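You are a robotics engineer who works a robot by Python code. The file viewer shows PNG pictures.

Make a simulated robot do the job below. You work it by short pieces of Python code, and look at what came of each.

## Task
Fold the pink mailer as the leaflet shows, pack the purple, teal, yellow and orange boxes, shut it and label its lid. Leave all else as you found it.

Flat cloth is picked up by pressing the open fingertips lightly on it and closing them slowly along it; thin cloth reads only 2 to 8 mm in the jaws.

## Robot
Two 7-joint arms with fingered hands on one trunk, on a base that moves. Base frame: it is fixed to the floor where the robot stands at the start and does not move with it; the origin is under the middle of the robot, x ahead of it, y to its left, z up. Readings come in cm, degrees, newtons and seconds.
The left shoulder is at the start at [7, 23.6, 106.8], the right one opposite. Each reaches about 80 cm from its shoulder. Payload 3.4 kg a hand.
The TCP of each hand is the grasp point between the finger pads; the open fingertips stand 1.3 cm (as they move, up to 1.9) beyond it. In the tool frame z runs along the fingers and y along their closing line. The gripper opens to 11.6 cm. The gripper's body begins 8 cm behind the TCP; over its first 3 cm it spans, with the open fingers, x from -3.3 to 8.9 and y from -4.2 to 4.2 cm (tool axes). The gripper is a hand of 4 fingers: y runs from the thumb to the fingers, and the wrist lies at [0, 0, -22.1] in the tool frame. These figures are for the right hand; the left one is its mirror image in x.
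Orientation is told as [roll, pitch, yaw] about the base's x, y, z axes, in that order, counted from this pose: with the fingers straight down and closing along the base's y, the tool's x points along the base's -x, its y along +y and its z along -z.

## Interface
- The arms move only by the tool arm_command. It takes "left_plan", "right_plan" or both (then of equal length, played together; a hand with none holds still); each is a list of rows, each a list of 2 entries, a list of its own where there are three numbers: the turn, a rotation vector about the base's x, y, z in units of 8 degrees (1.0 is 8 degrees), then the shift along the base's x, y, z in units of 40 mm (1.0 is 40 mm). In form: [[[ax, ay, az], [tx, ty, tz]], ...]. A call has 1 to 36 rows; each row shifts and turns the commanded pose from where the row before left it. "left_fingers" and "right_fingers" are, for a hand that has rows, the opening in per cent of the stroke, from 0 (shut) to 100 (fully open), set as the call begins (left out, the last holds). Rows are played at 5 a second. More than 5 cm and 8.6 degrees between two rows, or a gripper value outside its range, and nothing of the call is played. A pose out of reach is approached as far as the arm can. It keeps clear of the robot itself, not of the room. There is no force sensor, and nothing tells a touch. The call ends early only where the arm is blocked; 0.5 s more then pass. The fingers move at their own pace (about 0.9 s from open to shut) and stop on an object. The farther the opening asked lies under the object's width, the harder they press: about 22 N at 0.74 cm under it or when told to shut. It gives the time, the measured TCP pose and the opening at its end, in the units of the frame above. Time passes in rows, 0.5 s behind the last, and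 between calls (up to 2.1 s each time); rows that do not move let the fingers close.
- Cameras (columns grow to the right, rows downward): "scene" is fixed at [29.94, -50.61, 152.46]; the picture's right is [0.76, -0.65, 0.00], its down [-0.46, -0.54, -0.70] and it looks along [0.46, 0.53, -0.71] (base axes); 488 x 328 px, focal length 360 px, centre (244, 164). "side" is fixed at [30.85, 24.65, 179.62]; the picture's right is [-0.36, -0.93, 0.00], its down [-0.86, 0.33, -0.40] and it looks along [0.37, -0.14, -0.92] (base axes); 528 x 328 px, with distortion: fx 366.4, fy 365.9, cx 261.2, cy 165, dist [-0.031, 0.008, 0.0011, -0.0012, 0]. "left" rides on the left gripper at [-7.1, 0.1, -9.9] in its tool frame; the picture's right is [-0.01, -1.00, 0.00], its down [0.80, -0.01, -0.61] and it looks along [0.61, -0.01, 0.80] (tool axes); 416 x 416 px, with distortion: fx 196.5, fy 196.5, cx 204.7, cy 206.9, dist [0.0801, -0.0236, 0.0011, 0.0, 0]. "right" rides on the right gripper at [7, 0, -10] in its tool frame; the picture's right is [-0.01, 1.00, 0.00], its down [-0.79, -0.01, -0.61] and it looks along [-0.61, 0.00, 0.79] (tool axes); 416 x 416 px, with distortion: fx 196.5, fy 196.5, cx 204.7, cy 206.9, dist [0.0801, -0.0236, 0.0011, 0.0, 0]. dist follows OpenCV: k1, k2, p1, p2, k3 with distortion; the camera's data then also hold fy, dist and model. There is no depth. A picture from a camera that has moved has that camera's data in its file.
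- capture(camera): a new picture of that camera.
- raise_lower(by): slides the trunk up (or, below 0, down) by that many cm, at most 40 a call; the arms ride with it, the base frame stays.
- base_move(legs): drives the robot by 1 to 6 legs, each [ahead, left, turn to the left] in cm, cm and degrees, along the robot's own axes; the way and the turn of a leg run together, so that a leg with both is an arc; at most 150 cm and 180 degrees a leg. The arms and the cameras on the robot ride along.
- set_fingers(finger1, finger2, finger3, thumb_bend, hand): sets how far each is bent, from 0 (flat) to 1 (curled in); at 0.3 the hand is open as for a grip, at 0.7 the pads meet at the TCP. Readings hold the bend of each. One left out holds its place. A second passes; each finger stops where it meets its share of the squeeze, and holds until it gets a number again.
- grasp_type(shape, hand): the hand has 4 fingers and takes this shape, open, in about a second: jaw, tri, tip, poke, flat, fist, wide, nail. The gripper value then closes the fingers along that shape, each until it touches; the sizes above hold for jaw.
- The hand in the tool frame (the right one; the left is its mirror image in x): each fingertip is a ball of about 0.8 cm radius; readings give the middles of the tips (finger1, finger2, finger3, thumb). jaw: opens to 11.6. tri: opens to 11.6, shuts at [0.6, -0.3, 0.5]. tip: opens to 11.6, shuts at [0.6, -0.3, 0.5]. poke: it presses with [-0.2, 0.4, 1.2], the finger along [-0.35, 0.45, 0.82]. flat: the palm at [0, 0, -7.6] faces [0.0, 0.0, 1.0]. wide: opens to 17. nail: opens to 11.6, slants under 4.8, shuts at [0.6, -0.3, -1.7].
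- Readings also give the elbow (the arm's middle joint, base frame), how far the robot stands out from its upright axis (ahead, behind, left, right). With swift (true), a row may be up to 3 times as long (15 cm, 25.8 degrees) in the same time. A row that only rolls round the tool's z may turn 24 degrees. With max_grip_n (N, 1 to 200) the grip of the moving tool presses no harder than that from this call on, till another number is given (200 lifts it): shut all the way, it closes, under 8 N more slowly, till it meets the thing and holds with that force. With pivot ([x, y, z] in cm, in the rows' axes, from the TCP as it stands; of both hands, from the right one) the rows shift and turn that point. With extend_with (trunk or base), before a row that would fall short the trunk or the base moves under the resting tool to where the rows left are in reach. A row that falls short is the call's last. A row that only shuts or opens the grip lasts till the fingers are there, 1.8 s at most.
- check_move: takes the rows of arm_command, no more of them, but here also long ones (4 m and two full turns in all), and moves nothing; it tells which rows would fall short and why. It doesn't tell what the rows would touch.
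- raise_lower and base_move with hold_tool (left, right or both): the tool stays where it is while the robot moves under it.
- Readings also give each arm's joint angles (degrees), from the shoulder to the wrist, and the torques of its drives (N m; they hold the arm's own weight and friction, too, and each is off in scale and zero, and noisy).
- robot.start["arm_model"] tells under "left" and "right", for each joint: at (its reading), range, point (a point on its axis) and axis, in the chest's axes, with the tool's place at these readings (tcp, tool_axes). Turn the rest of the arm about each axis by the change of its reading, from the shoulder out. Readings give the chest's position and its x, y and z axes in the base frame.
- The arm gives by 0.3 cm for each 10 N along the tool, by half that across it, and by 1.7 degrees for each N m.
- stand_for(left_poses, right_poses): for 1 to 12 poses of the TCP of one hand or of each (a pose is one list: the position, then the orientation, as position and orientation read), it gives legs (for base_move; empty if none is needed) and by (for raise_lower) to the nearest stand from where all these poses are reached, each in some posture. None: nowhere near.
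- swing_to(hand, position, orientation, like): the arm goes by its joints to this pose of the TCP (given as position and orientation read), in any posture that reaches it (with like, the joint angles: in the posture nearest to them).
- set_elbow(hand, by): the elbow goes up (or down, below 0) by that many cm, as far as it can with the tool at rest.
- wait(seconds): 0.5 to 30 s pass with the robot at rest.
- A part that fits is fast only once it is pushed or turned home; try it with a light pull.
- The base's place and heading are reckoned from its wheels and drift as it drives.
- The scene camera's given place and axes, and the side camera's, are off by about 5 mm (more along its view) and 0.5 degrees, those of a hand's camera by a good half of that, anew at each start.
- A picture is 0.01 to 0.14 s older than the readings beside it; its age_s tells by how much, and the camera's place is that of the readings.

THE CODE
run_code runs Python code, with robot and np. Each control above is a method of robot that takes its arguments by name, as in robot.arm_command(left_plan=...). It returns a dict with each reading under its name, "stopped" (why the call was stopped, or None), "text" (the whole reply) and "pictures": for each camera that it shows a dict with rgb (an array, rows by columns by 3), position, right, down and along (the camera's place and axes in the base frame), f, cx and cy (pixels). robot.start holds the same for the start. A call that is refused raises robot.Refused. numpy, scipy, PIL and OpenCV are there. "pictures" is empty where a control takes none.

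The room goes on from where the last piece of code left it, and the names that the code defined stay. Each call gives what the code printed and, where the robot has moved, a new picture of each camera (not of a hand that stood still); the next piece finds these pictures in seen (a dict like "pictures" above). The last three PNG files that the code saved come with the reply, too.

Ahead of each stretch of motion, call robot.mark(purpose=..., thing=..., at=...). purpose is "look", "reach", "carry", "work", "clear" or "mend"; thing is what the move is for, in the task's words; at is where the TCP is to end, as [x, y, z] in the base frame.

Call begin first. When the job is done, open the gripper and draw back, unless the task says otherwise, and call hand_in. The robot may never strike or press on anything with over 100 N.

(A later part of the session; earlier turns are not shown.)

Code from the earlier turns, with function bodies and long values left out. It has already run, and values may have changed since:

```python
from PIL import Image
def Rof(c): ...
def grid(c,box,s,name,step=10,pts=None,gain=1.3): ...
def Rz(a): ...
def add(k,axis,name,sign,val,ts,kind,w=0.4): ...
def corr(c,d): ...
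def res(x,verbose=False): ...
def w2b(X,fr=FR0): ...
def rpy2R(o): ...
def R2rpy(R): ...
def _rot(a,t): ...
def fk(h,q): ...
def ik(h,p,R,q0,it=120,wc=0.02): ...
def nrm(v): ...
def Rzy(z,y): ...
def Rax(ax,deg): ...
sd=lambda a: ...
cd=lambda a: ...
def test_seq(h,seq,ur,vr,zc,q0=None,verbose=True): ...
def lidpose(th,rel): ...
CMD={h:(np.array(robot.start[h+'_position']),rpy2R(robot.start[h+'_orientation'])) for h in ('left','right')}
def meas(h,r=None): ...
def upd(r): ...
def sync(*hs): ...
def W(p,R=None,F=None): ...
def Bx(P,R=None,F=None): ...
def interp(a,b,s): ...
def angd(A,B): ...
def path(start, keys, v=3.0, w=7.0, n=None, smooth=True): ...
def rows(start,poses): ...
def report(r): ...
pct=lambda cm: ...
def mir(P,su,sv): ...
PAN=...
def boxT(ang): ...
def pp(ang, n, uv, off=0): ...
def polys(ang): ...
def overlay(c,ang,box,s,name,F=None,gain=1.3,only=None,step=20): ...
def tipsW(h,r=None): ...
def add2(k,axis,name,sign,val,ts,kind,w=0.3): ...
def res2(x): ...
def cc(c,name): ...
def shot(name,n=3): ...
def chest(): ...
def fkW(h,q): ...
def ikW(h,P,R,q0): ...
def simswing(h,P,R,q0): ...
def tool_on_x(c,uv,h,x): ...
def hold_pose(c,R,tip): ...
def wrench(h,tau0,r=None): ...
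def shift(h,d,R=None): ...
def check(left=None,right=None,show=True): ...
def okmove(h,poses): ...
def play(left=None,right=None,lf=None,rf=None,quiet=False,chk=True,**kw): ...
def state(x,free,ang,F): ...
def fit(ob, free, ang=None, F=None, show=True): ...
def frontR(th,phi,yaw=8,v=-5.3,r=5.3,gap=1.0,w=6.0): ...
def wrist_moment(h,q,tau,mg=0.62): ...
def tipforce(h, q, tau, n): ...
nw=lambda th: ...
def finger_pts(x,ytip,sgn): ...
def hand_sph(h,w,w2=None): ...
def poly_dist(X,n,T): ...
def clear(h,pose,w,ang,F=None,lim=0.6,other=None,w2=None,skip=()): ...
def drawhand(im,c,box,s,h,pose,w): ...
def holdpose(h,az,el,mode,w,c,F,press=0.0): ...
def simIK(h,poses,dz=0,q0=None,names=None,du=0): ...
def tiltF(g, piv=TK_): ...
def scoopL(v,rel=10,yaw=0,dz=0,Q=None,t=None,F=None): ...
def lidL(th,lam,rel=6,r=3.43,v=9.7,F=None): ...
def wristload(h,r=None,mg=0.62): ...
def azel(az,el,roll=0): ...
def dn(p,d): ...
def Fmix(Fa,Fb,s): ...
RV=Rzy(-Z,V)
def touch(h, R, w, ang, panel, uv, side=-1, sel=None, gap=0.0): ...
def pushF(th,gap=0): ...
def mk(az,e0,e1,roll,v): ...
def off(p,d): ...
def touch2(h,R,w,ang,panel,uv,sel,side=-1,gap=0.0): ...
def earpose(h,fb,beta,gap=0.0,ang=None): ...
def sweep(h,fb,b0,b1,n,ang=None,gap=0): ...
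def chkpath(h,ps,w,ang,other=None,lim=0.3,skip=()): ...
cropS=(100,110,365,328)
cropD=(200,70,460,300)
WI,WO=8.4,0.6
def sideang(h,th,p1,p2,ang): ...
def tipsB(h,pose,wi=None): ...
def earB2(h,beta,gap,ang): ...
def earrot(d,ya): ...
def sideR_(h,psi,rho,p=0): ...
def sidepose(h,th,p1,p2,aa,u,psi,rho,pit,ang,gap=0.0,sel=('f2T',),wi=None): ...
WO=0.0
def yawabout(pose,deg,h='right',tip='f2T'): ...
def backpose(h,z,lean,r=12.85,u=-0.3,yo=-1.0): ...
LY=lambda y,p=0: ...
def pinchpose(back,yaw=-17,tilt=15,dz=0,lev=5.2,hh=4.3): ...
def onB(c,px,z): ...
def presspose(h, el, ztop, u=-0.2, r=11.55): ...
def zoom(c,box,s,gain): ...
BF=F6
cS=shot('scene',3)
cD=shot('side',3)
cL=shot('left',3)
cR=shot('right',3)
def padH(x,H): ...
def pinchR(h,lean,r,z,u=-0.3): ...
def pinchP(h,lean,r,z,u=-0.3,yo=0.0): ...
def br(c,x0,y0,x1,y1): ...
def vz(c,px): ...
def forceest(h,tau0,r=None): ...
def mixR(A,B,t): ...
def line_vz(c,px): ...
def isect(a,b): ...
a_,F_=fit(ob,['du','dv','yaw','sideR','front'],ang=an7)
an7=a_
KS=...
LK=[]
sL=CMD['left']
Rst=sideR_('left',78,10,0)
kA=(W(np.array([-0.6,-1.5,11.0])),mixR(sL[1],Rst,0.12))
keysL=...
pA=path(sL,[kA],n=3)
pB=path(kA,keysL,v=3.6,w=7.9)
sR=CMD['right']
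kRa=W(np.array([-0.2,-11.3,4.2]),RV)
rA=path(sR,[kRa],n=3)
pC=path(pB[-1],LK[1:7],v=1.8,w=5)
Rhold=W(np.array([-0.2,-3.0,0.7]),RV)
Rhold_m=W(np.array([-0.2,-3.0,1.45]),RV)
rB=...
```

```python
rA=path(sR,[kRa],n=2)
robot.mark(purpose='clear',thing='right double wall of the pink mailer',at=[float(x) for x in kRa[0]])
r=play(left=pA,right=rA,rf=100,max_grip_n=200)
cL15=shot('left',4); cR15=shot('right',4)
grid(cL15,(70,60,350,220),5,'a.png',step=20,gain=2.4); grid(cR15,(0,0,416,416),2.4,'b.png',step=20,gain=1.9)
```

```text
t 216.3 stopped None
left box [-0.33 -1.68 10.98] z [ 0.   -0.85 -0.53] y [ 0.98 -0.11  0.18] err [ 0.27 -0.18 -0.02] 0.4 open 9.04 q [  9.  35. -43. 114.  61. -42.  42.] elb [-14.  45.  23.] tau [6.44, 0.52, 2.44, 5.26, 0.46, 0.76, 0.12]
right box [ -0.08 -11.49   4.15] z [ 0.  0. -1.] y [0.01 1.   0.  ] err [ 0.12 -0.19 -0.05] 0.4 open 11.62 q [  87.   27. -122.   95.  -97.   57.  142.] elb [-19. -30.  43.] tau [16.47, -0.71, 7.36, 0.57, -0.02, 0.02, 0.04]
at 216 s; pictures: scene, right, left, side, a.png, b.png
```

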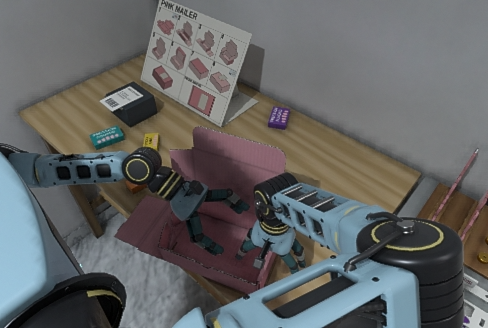

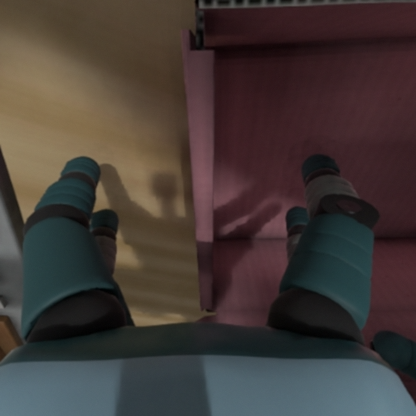

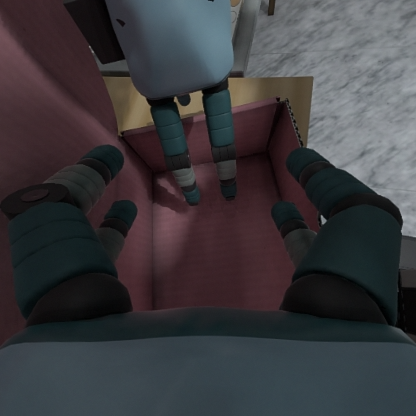

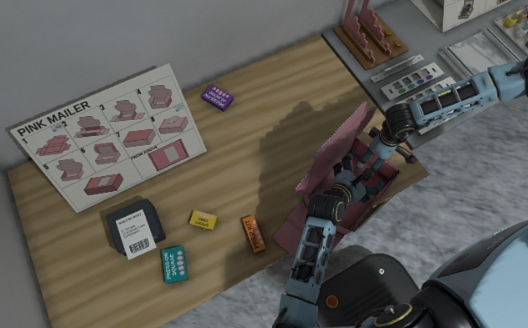

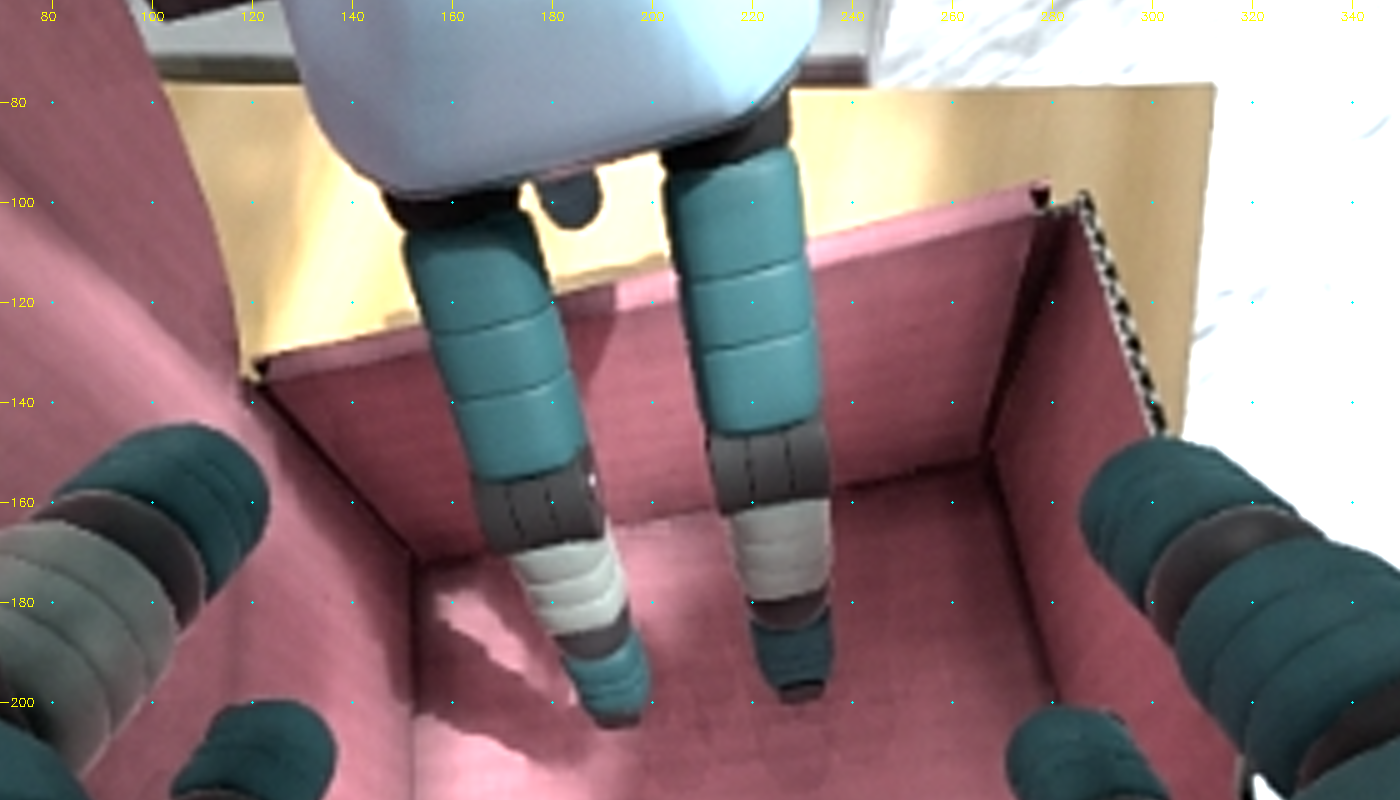

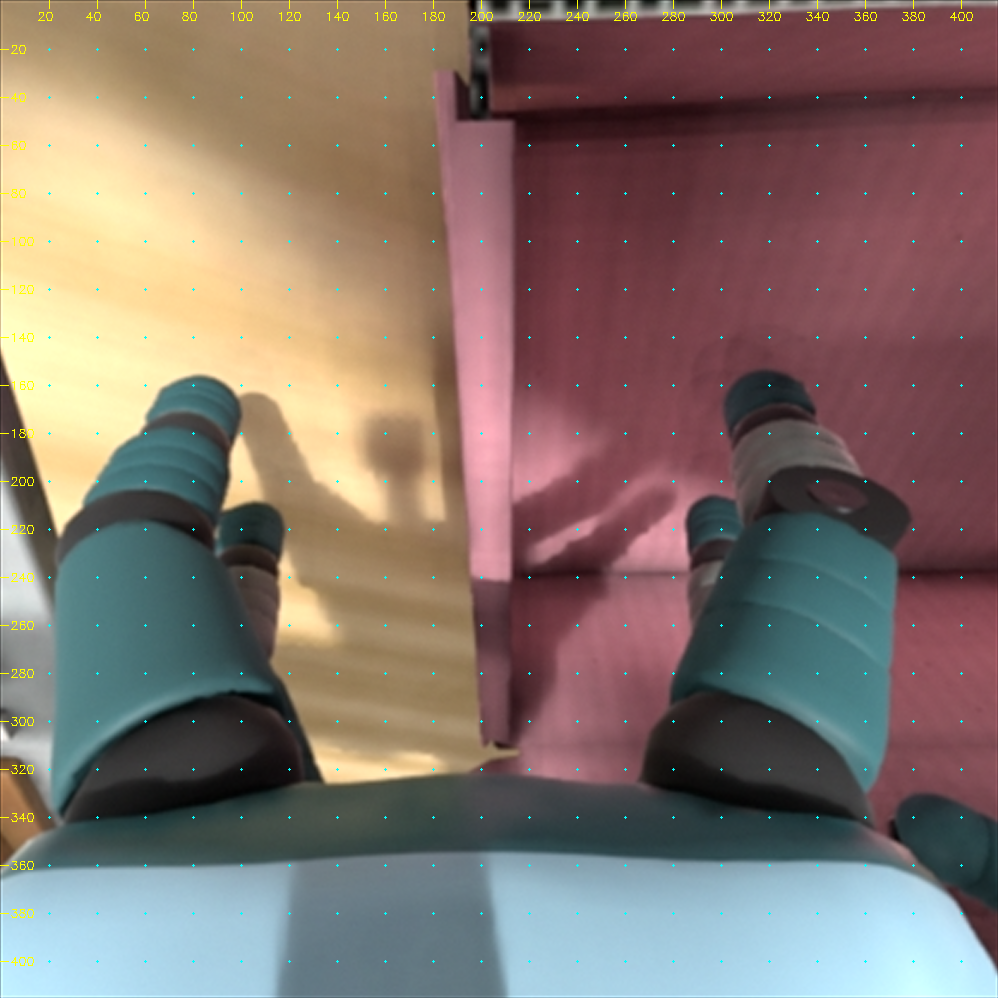

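```python
ob=[(cR15,'sideR',((-7.8,-18.95,-0.1),(7.8,-18.95,-0.1)),[(181.5,32),(189.5,150),(196,250),(201,305)]),
    (cR15,'base',((7.6,-11,0.1),(7.6,0,0.1)),[(215,238.5),(280,238.5),(410,238)]),
    (cR15,'base',((-7.6,-11,0.1),(-7.6,0,0.1)),[(206,46),(300,42.5),(400,37.5)])]
a_,F_=fit(ob,['du','dv','yaw'],ang=an7)
rB=path(kRa,[W(np.array([-0.2,-9.8,9.3]),RV),W(np.array([-0.2,-3.2,9.6]),RV),W(np.array([-0.2,-2.8,3.0]),RV),(*Rhold,0.75)],v=2.3); print(len(rB))
chkpath('right',rB[:8],11.6,an7,lim=0.5)
robot.mark(purpose='reach',thing='left side panel of the pink mailer (right hand holds the floor)',at=[float(x) for x in pB[-1][0]])
r=robot.set_fingers(finger1=0.41,finger2=0.41,finger3=0.69,thumb_bend=0.69,hand='left'); upd(r)
r=play(left=pB[:12],right=[kRa]+rB); print(r['left_fingertips'])
cL16=shot('left',2); cS5=shot('scene',2); cD5=shot('side',2)
overlay(cL16,an7,(0,0,416,416),2.4,'b.png',only=['base','front','sideL','innerL','spineL'],gain=1.5)
a=overlay(cS5,an7,(60,110,345,328),3.3,None,only=['base','front','back','sideL','innerL']); b=overlay(cD5,an7,(200,100,460,328),3.3,None,only=['base','front','back','sideL','innerL'])
H=max(a.shape[0],b.shape[0]); Image.fromarray(np.hstack([padH(a,H),padH(b,H)])).save('a.png')
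```

```text
{'du': (-0.18, 0.06), 'dv': (0.22, 0.03), 'yaw': (0.11, 0.3)} res [-0.2  0.2  0.6 -0.7 -1.8 -0.8 -0.1  0.1  0.4  0.3]
12
t 221.9 stopped None
left box [-12.51  22.95  -4.39] z [-0.23 -0.96 -0.17] y [-0.05 -0.16  0.99] err [-0.25  0.09 -0.11] 0.7 open 4.47 q [ -22.   33.  -14.   68.  122.  -80. -137.] elb [-26.  48.  23.] tau [1.11, 5.99, 0.82, 3.43, 0.75, -0.91, 0.13]
right box [-0.16 -3.01  1.3 ] z [ 0.  0. -1.] y [0.01 1.   0.  ] err [ 0.04 -0.01  0.6 ] 0.4 open 11.62 q [  81.   13. -121.   88.  -99.   57.  152.] elb [-15. -24.  40.] tau [8.9, 1.81, -0.41, -0.69, -0.29, 0.25, -0.05]
[[-1.88, 4.99, 0.51], [1.88, 4.94, 0.49], [1.9, -0.99, 0.54], [-1.77, -1.02, 0.46]]
at 222 s; pictures: scene, right, left, side, b.png, a.png
```

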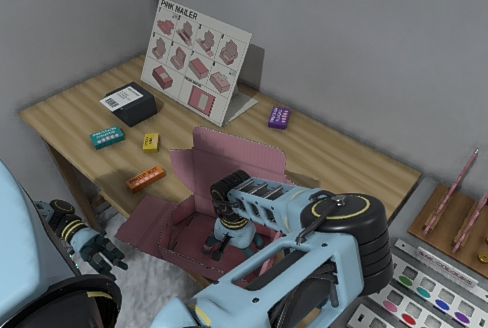

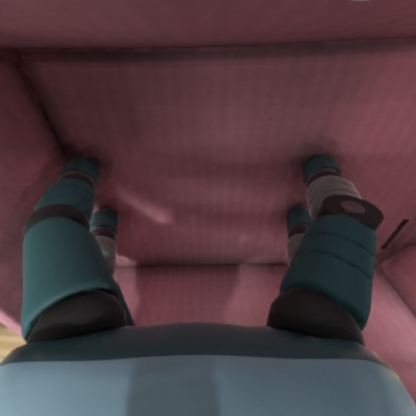

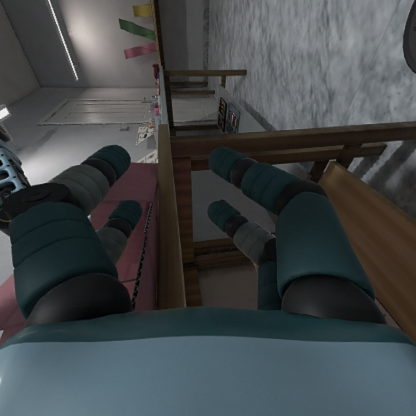

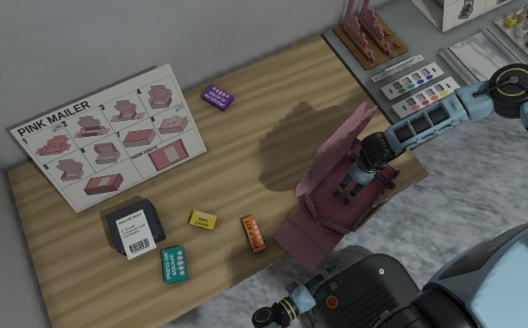

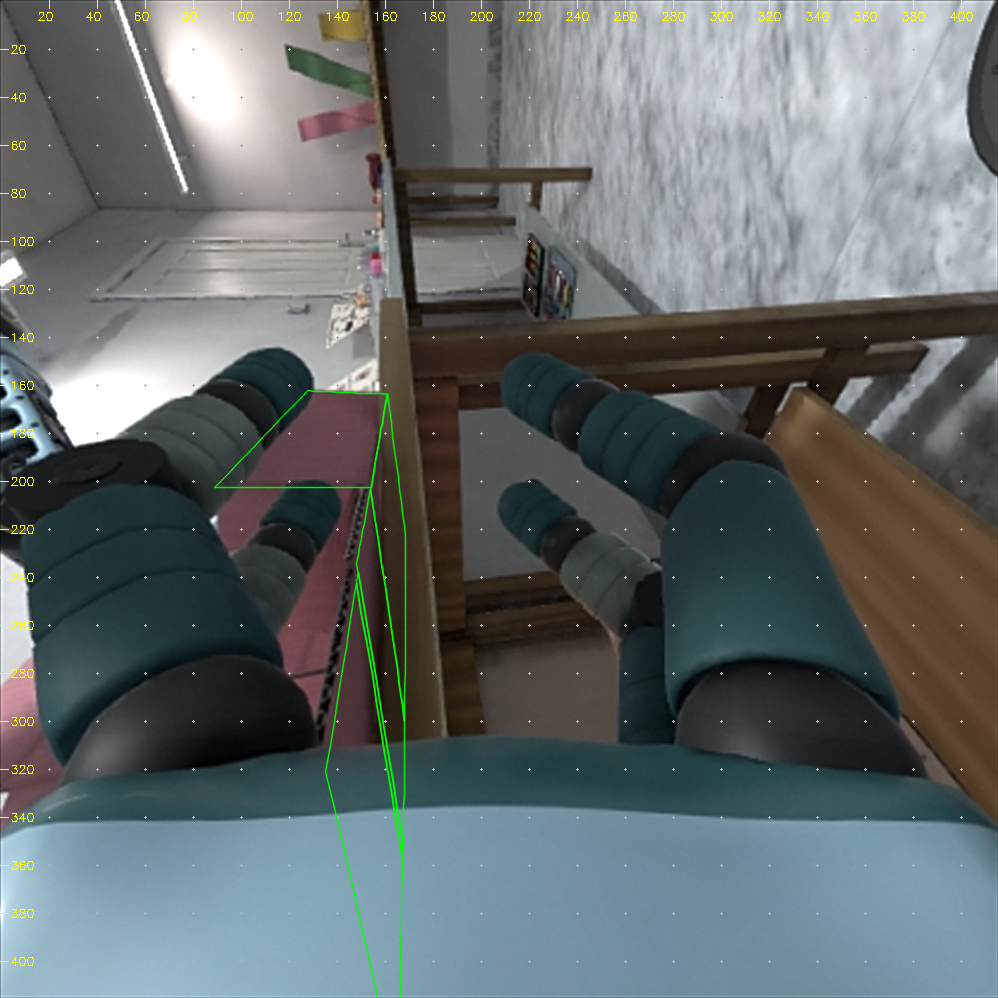

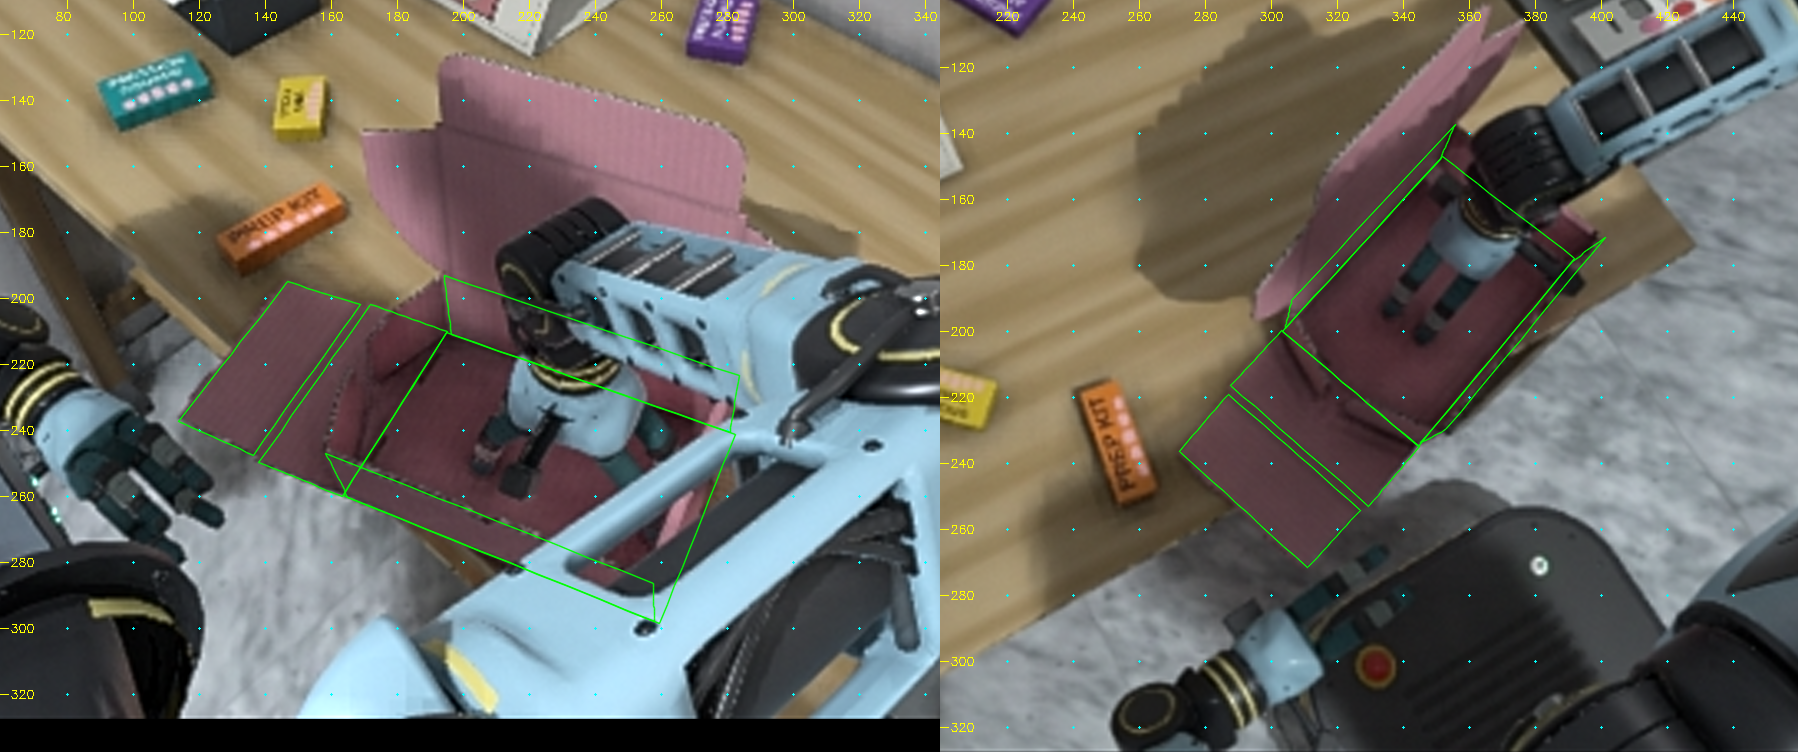

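```python
BF['o']=W(np.array([-0.1,0.12,0.]))
LK=[sidepose('left',*k,an7)[0] for k in KS]
k_in=(LK[0][0]+Rz(BF['a'])@np.array([-0.3,0,-0.6]),LK[0][1])
pl=path(CMD['left'],[(W(np.array([-11.3,22.6,-7.7])),sideR_('left',78,8,0),2.6),(W(np.array([-8.0,21.8,-8.1])),sideR_('left',78,7,0),2.6),(*k_in,2.2)]+[(k[0],k[1],2.0) for k in LK[1:7]],w=5)
print(len(pl)); chkpath_=[clear('left',p,WI,an7,w2=WO,lim=0.35,skip=[n for n in PAN]) for p in pl]; print([(i,c) for i,c in enumerate(chkpath_) if c])
Rhold=W(np.array([-0.1,-3.12,0.5]),RV)
robot.mark(purpose='work',thing='left side wall of the pink mailer: fold it up',at=[float(x) for x in pl[-1][0]])
r=play(left=pl,right=path(CMD['right'],[Rhold],n=2))
def views(ang,only,hand=('left',),n=2,gain=1.7):
    global cS,cD,cL,cR
    cS=shot('scene',n); cD=shot('side',n)
    a=overlay(cS,ang,cropS,3.5,None,only=only); b=overlay(cD,ang,cropD,3.5,None,only=only)
    H=max(a.shape[0],b.shape[0]); Image.fromarray(np.hstack([padH(a,H),padH(b,H)])).save('a.png')
    if 'left' in hand: cL=shot('left',n); overlay(cL,ang,(0,0,416,416),2.4,'b.png',only=only,gain=gain)
    if 'right' in hand: cR=shot('right',n); overlay(cR,ang,(0,0,416,416),2.4,'c.png',only=only,gain=gain)
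views(sideang('left',90,0,0,an7),['base','front','sideL','innerL'],('left','right'))
```

```text
21
[(12, {'table': ('f3T', 0.1)})]
t 226.7 stopped None
left box [-0.13 17.82 11.26] z [-0.   -0.5  -0.86] y [-0.   -0.86  0.5 ] err [0.07 0.18 0.03] 0.4 open 4.39 q [ -3.  66. -24. 132.  68. -60. -29.] elb [-14.  56.  33.] tau [4.86, 6.4, 3.26, 3.5, 0.33, 0.35, 0.09]
right box [-0.04 -3.13  1.27] z [ 0. -0. -1.] y [ 0.01  1.   -0.  ] err [ 0.06 -0.01  0.77] 0.3 open 11.52 q [  81.   13. -121.   88.  -99.   57.  152.] elb [-15. -24.  40.] tau [7.04, 2.42, -1.66, -0.48, -0.33, 0.02, -0.04]
at 227 s; pictures: scene, left, side, a.png, b.png, c.png
```

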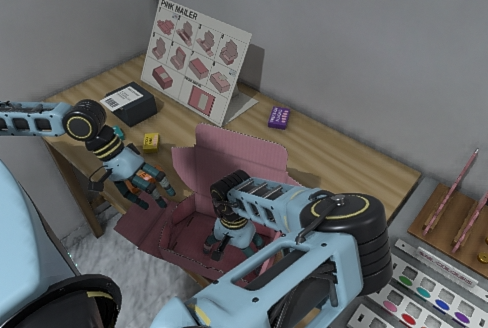

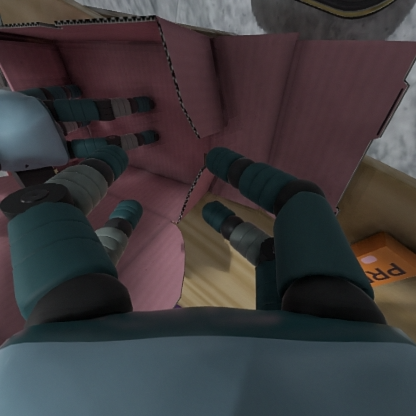

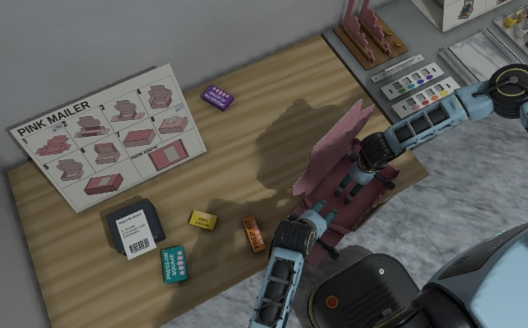

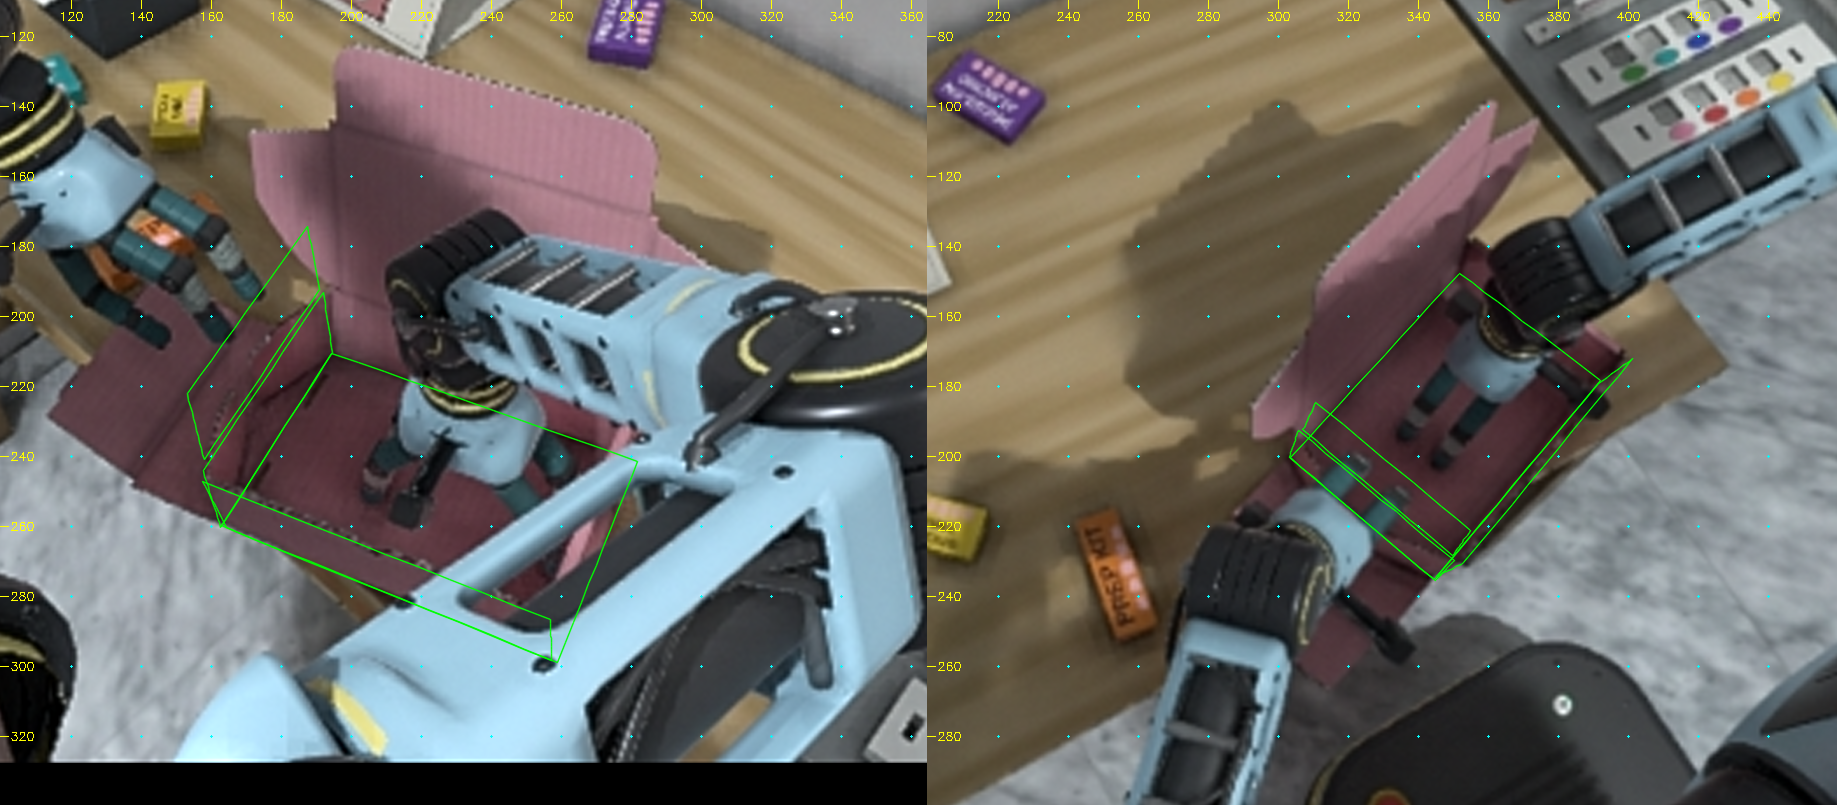

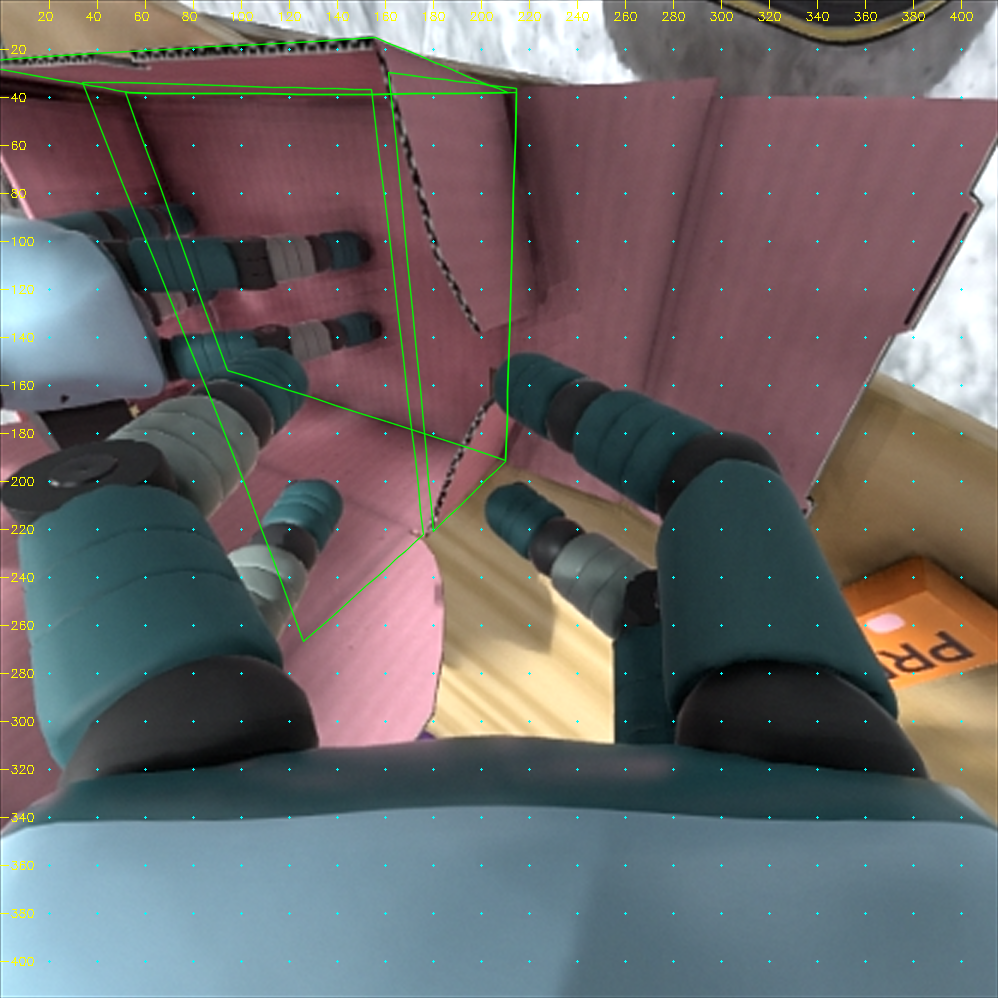

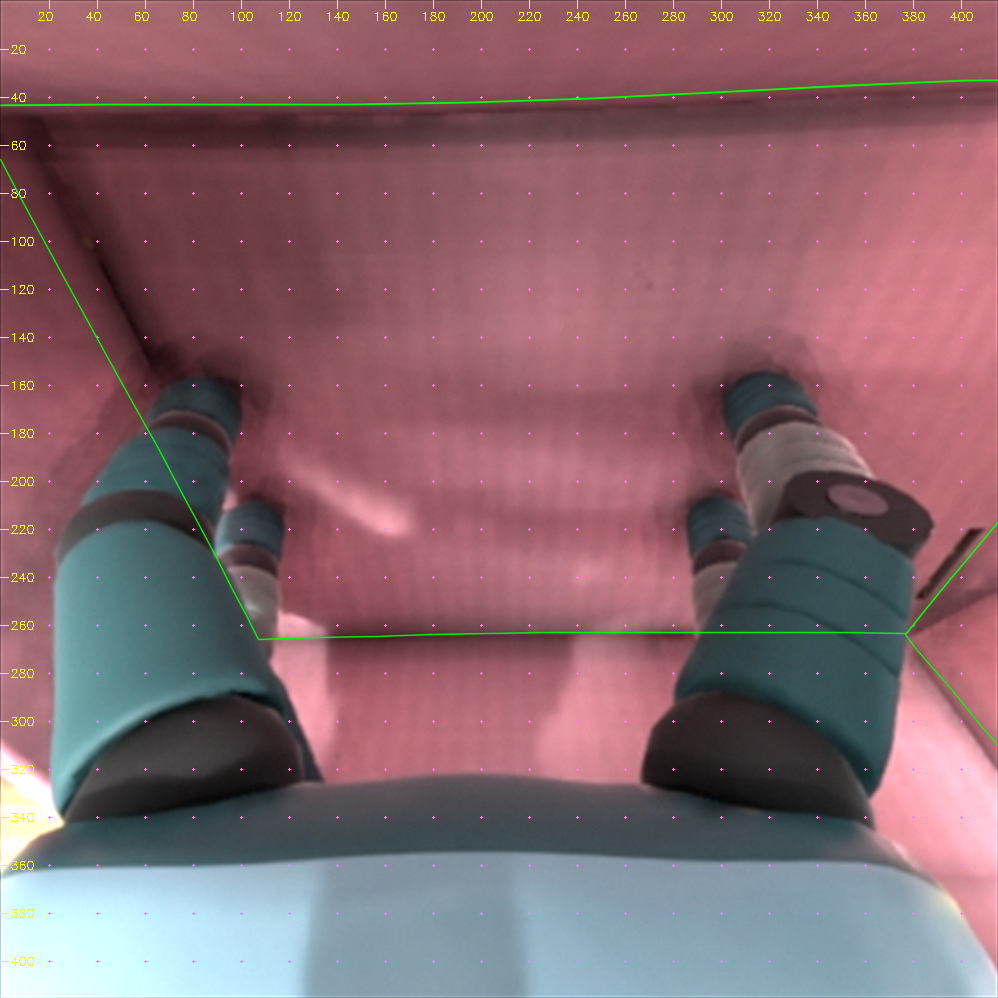

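```python
cL=shot('left',4)
ob=[(cL,'sideL',(-7.8,18.9,0.1),(296.5,31.5)),(cL,'innerL',((-7.3,26.3,0.1),(7.3,26.3,0.1)),[(415,62),(404,80),(372,140),(338,205)]),
    (cL,'spineL',((-7.3,19.6,0.1),(7.3,19.6,0.1)),[(300.5,45),(287,100),(272,160)]),
    (cS,'innerL',(-7.2,26.3,0.1),(113.5,228)),(cS,'sideL',(-7.8,18.9,0.1),(137.5,248.5)),
    (cS,'tuck',((36.12,-8.6),(36.12,8.6)),[(205,123.5),(240,132.5),(272,141.5)])]
a_,F_=fit(ob,['sideL','spineL','innerL','back'],ang=an7)
an8=dict(an7); an8.update(a_)
overlay(cL,an8,(0,0,416,416),2.4,'b.png',only=['base','front','back','sideL','innerL','earFL','earBL','dustL'],gain=1.7)
```

```text
{'sideL': (10.37, 1.37), 'spineL': (28.16, 8.71), 'innerL': (-53.97, 6.84), 'back': (84.34, 0.41)} res [ 0.2  0.2  0.   0.7  0.6 -0.1 -0.2 -0.3  0.   1.1 10.  -1.1 -1.6 -0.5  0.2  0.2]
at 227 s; pictures: b.png
```

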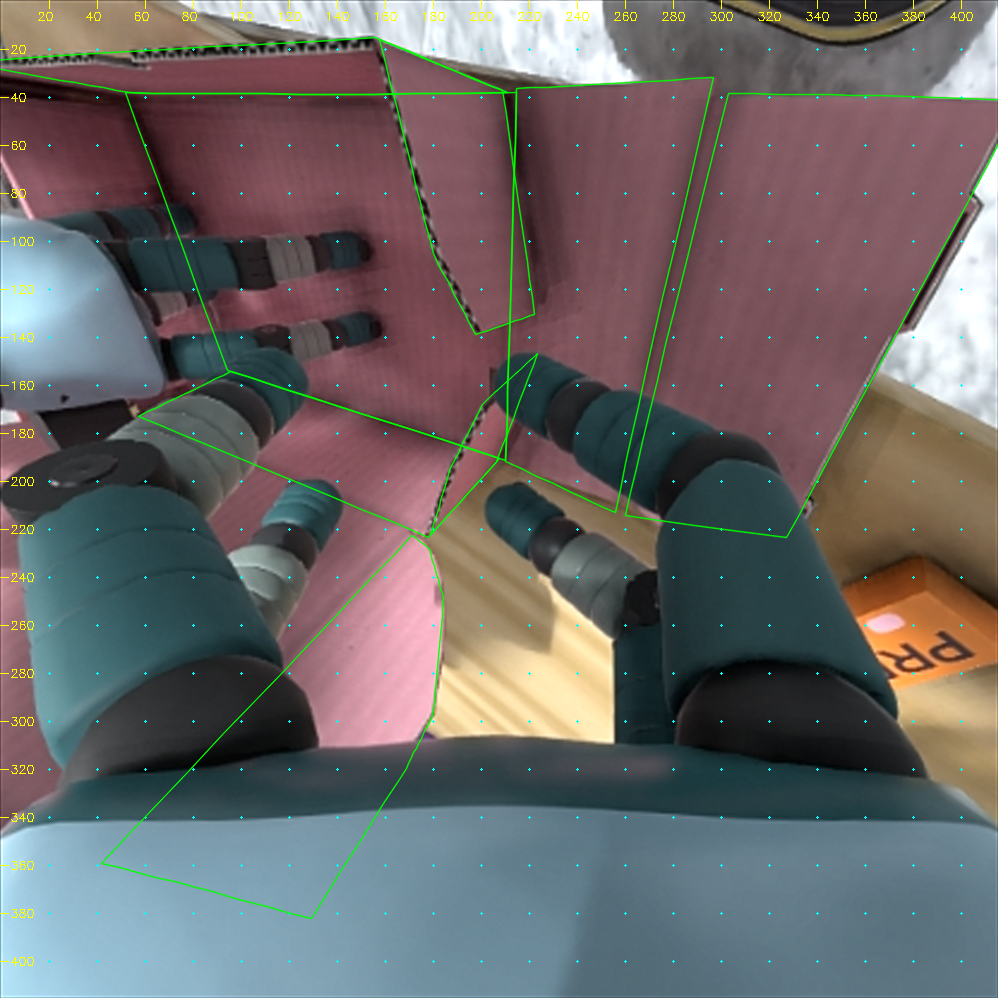

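```python
a0=dict(an7); a0.update(sideL=10,spineL=0,innerL=10)
a_,F_=fit(ob,['sideL','innerL','back'],ang=a0); an8=dict(an7); an8.update(a_); print(polys(an8)['innerL'].round(1))
KS2=[(13,0,0,8.3,-2.6,80,10,0),(28,0,0,8.3,-2.5,81,14,0),(43,0,0,8.4,-2.3,83,24,0),(58,0,0,8.6,-1.0,87,36,0),(74,0,0,9.0,1.0,90,49,0),(88,3,3,9.8,1.7,90,60,0),(92,10,8,11.0,1.7,90,60,0),(92,28,12,11.6,1.6,90,60,0),(92,46,15,11.6,1.6,90,60,0)]
LK2=[]
for k in KS2:
    ps,nm,a=sidepose('left',*k,an7); LK2.append(ps)
    print(k,Bx(ps[0]).round(1),nm,clear('left',ps,WI,a,w2=WO,lim=0.7,other=(Rhold_m,11.6)),tipsB('left',ps)['f2'])
kk=[(W(np.array([-2.2,26.0,8.0])),sideR_('left',87,41,0)),(W(np.array([-4.6,29.6,0.0])),sideR_('left',83,20,0)),(W(np.array([-4.7,28.2,-5.0])),sideR_('left',80,11,0)),(W(np.array([-4.6,24.5,-5.7])),sideR_('left',80,10,0),2.6),(LK2[0][0]+np.array([0,0,-0.9]),LK2[0][1],2.2)]
pm=path(CMD['left'],kk,v=3.4,w=7.5); print(len(pm),okmove('left',pm))
for i,p in enumerate(pm):
    c=clear('left',p,WI,an8,w2=WO,lim=0.8)
    if c: print(i,Bx(p[0]).round(1),c)
```

```text
{'sideL': (12.74, 1.56), 'innerL': (21.71, 1.99), 'back': (84.34, 0.41)} res [-1.7  0.  -0.3  0.4  0.2 -0.4  1.   1.   1.2 -1.7 -1.9 -1.1 -2.1 -0.5  0.2  0.2]
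[[-7.4 19.4  1.7]
 [ 7.4 19.4  1.7]
 [ 7.2 24.9  5.5]
 [-7.2 24.9  5.5]]
(13, 0, 0, 8.3, -2.6, 80, 10, 0) [-4.6 21.4 -4.5] f1p {'sideL': ('f1n', 0.6), 'spineL': ('f1T', 0.6), 'innerL': ('f1p', 0.0), 'table': ('f2T', 0.5)} [-2.6, 20.3, 0.4]
(28, 0, 0, 8.3, -2.5, 81, 14, 0) [-4.5 21.2 -1.9] f1n {'sideL': ('f1n', 0.1), 'spineL': ('f1n', 0.0), 'innerL': ('f1T', 0.1), 'table': ('f3T', 0.7)} [-2.5, 19.8, 2.9]
(43, 0, 0, 8.4, -2.3, 83, 24, 0) [-4.2 21.1  0.4] f1n {'sideL': ('f1n', 0.3), 'spineL': ('f1n', -0.0), 'innerL': ('f1n', 0.1), 'table': ('f3T', 0.4)} [-2.3, 18.9, 4.9]
(58, 0, 0, 8.6, -1.0, 87, 36, 0) [-2.9 20.7  2.9] f1n {'spineL': ('f1n', 0.1), 'innerL': ('f1n', -0.0)} [-1.0, 17.4, 6.7]
(74, 0, 0, 9.0, 1.0, 90, 49, 0) [-0.9 19.6  5.4] f1n {'spineL': ('f1n', 0.6), 'innerL': ('f1n', 0.0)} [1.0, 15.5, 8.3]
(88, 3, 3, 9.8, 1.7, 90, 60, 0) [-0.2 17.7  7.8] f1n {'innerL': ('f1n', -0.0)} [1.7, 13.1, 9.9]
(92, 10, 8, 11.0, 1.7, 90, 60, 0) [-0.2 16.1  9.1] f1n {'innerL': ('f2n', 0.0)} [1.7, 11.5, 11.2]
(92, 28, 12, 11.6, 1.6, 90, 60, 0) [-0.3 14.1  9.2] f1n {'innerL': ('f1n', 0.0)} [1.6, 9.6, 11.3]
(92, 46, 15, 11.6, 1.6, 90, 60, 0) [-0.3 12.7  8. ] f1n {'sideL': ('f3T', 0.6), 'spineL': ('f3T', 0.6), 'innerL': ('f2n', -0.0)} [1.6, 8.1, 10.1]
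14 ok
4 [-2.8 27.1  6.7] {'innerL': ('f3T', 0.6)}
6 [-4.6 29.6  0.8] {'innerL': ('f2n', 0.7)}
7 [-4.6 29.2 -2.8] {'table': ('tag', 0.4)}
8 [-4.7 27.9 -5.1] {'table': ('tag', 0.4)}
9 [-4.6 25.2 -5.7] {'table': ('tag', -0.0)}
10 [-4.6 23.6 -5.7] {'table': ('tag', 0.4)}
12 [-4.6 21.7 -5.6] {'table': ('f2T', 0.6)}
13 [-4.6 21.4 -5.4] {'table': ('f2T', 0.4)}
at 227 s; pictures: scene, side
```

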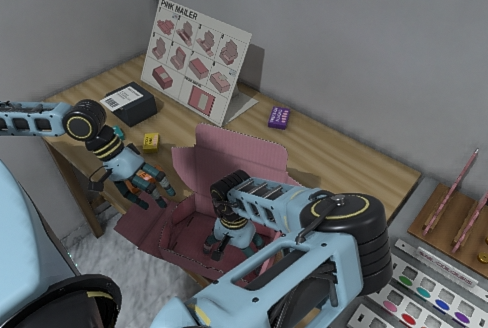

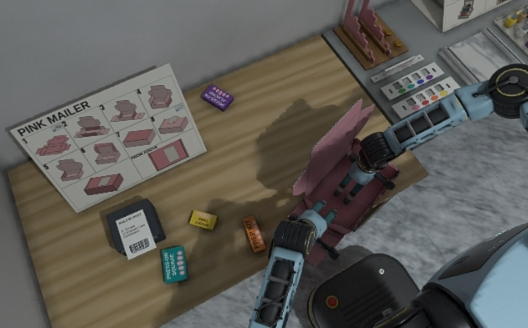

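```python
KS2=[(12.7,0,21.7,8.3,-2.9,78,17,0),(28,3,27,8.3,-2.7,79,20,0),(43,3,27,8.3,-2.5,82,27,0),(58,3,27,8.3,-1.1,87,38,0),(74,3,27,8.5,1.0,90,50,0),(88,4,30,9.0,1.7,90,60,0),(92,8,36,10.2,1.7,90,60,0),(92,15,48,11.2,1.6,90,60,0)]
LK2=[]
for k in KS2:
    ps,nm,a=sidepose('left',*k,an7); LK2.append(ps)
    print(k,Bx(ps[0]).round(1),nm,clear('left',ps,WI,a,w2=WO,lim=0.7,other=(Rhold_m,11.6)),tipsB('left',ps)['f2'])
kk=[(W(np.array([-2.4,26.0,9.3])),sideR_('left',86,44,0)),(W(np.array([-4.7,29.2,2.8])),sideR_('left',81,26,0)),(W(np.array([-5.0,26.6,-1.6])),sideR_('left',78,19,0),2.8),(LK2[0][0]+Rz(BF['a'])@np.array([0,0.6,-0.5]),LK2[0][1],2.2)]
pm=path(CMD['left'],kk,v=3.4,w=7.5); print(len(pm),okmove('left',pm))
for i,p in enumerate(pm):
    c=clear('left',p,WI,an8,w2=WO,lim=0.9)
    if c: print(i,Bx(p[0]).round(1),c)
pu=path(pm[-1],[(k[0],k[1],1.8) for k in LK2[1:6]],w=5); print(len(pu))
print([(i,c) for i,c in enumerate([clear('left',p,WI,an7,w2=WO,lim=0.5,skip=[n for n in PAN]) for p in pu]) if c])
```

```text
(12.7, 0, 21.7, 8.3, -2.9, 78, 17, 0) [-4.9 22.1 -3.7] f1T {'sideL': ('f1n', 0.2), 'spineL': ('f1T', 0.0), 'innerL': ('f1T', 0.0)} [-2.9, 20.6, 1.1]
(28, 3, 27, 8.3, -2.7, 79, 20, 0) [-4.7 22.1 -1.3] f1n {'sideL': ('f1n', 0.4), 'spineL': ('f1n', -0.0), 'innerL': ('f1n', 0.0)} [-2.7, 20.3, 3.3]
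(43, 3, 27, 8.3, -2.5, 82, 27, 0) [-4.5 21.7  1. ] f1n {'spineL': ('f1n', 0.0), 'innerL': ('f1n', -0.0)} [-2.5, 19.2, 5.4]
(58, 3, 27, 8.3, -1.1, 87, 38, 0) [-3.  20.8  3.4] f1n {'spineL': ('f1n', 0.3), 'innerL': ('f1n', 0.0)} [-1.1, 17.4, 7.1]
(74, 3, 27, 8.5, 1.0, 90, 50, 0) [-0.9 19.1  5.7] f1n {'spineL': ('f1T', 0.6), 'innerL': ('f1n', 0.0)} [1.0, 15.0, 8.5]
(88, 4, 30, 9.0, 1.7, 90, 60, 0) [-0.2 17.1  7.4] f1n {'innerL': ('f1n', 0.0)} [1.7, 12.5, 9.4]
(92, 8, 36, 10.2, 1.7, 90, 60, 0) [-0.2 15.1  8.2] f1n {'innerL': ('f1n', -0.0)} [1.7, 10.5, 10.2]
(92, 15, 48, 11.2, 1.6, 90, 60, 0) [-0.3 13.3  8. ] f1n {'innerL': ('f1n', 0.0)} [1.6, 8.7, 10.0]
12 ok
6 [-4.7 28.9  1.5] {'innerL': ('f2T', 0.3)}
7 [-5.  27.2 -1. ] {'innerL': ('f2n', 0.4)}
8 [-5.  25.9 -2.3] {'innerL': ('f2n', 0.7)}
11 [-4.9 22.7 -4.2] {'spineL': ('f1n', 0.8), 'innerL': ('f1T', 0.8)}
11
[]
at 227 s; pictures: scene, side
```

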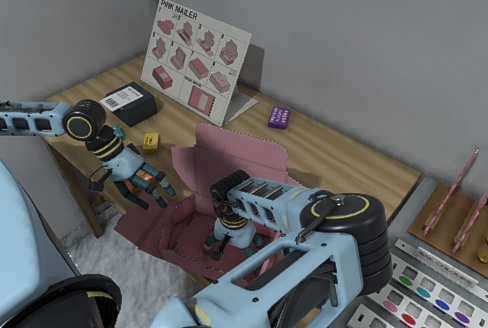

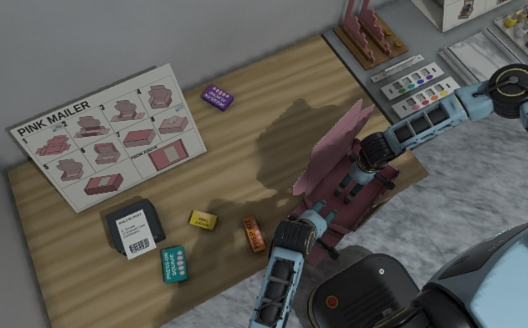

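```python
kk=[(W(np.array([-2.4,26.4,9.3])),sideR_('left',86,44,0)),(W(np.array([-4.7,30.2,2.2])),sideR_('left',81,26,0)),(W(np.array([-5.0,27.3,-2.6])),sideR_('left',78,19,0),2.8),(LK2[0][0]+Rz(BF['a'])@np.array([0,0.4,-0.3]),LK2[0][1],2.2)]
pm=path(CMD['left'],kk+[(k[0],k[1],1.8) for k in LK2[1:3]],v=3.4,w=7.5); print(len(pm))
robot.mark(purpose='mend',thing='left side wall of the pink mailer: get under it again and fold it up',at=[float(x) for x in pm[-1][0]])
r=play(left=pm)
views(sideang('left',43,3,27,an8),['base','front','sideL','innerL'],('left',))
```

```text
15
t 230.5 stopped None
left box [-4.57 21.78  1.12] z [ 0.14 -0.89 -0.44] y [-0.01 -0.45  0.89] err [-0.12  0.1   0.07] 0.5 open 3.34 q [ -39.   53.  -13.  106.  132.  -33. -121.] elb [-25.  56.  31.] tau [2.19, 4.25, 1.66, 6.5, 1.06, -1.19, 0.19]
right box [-0.06 -3.18  1.3 ] z [ 0.  0. -1.] y [0. 1. 0.] err [ 0.04 -0.06  0.8 ] 0.2 open 11.54 q [  81.   13. -121.   88.  -99.   56.  151.] elb [-15. -24.  41.] tau [5.49, 0.16, -0.32, 0.03, 0.08, -0.18, 0.02]
at 230 s; pictures: scene, left, side, a.png, b.png
```

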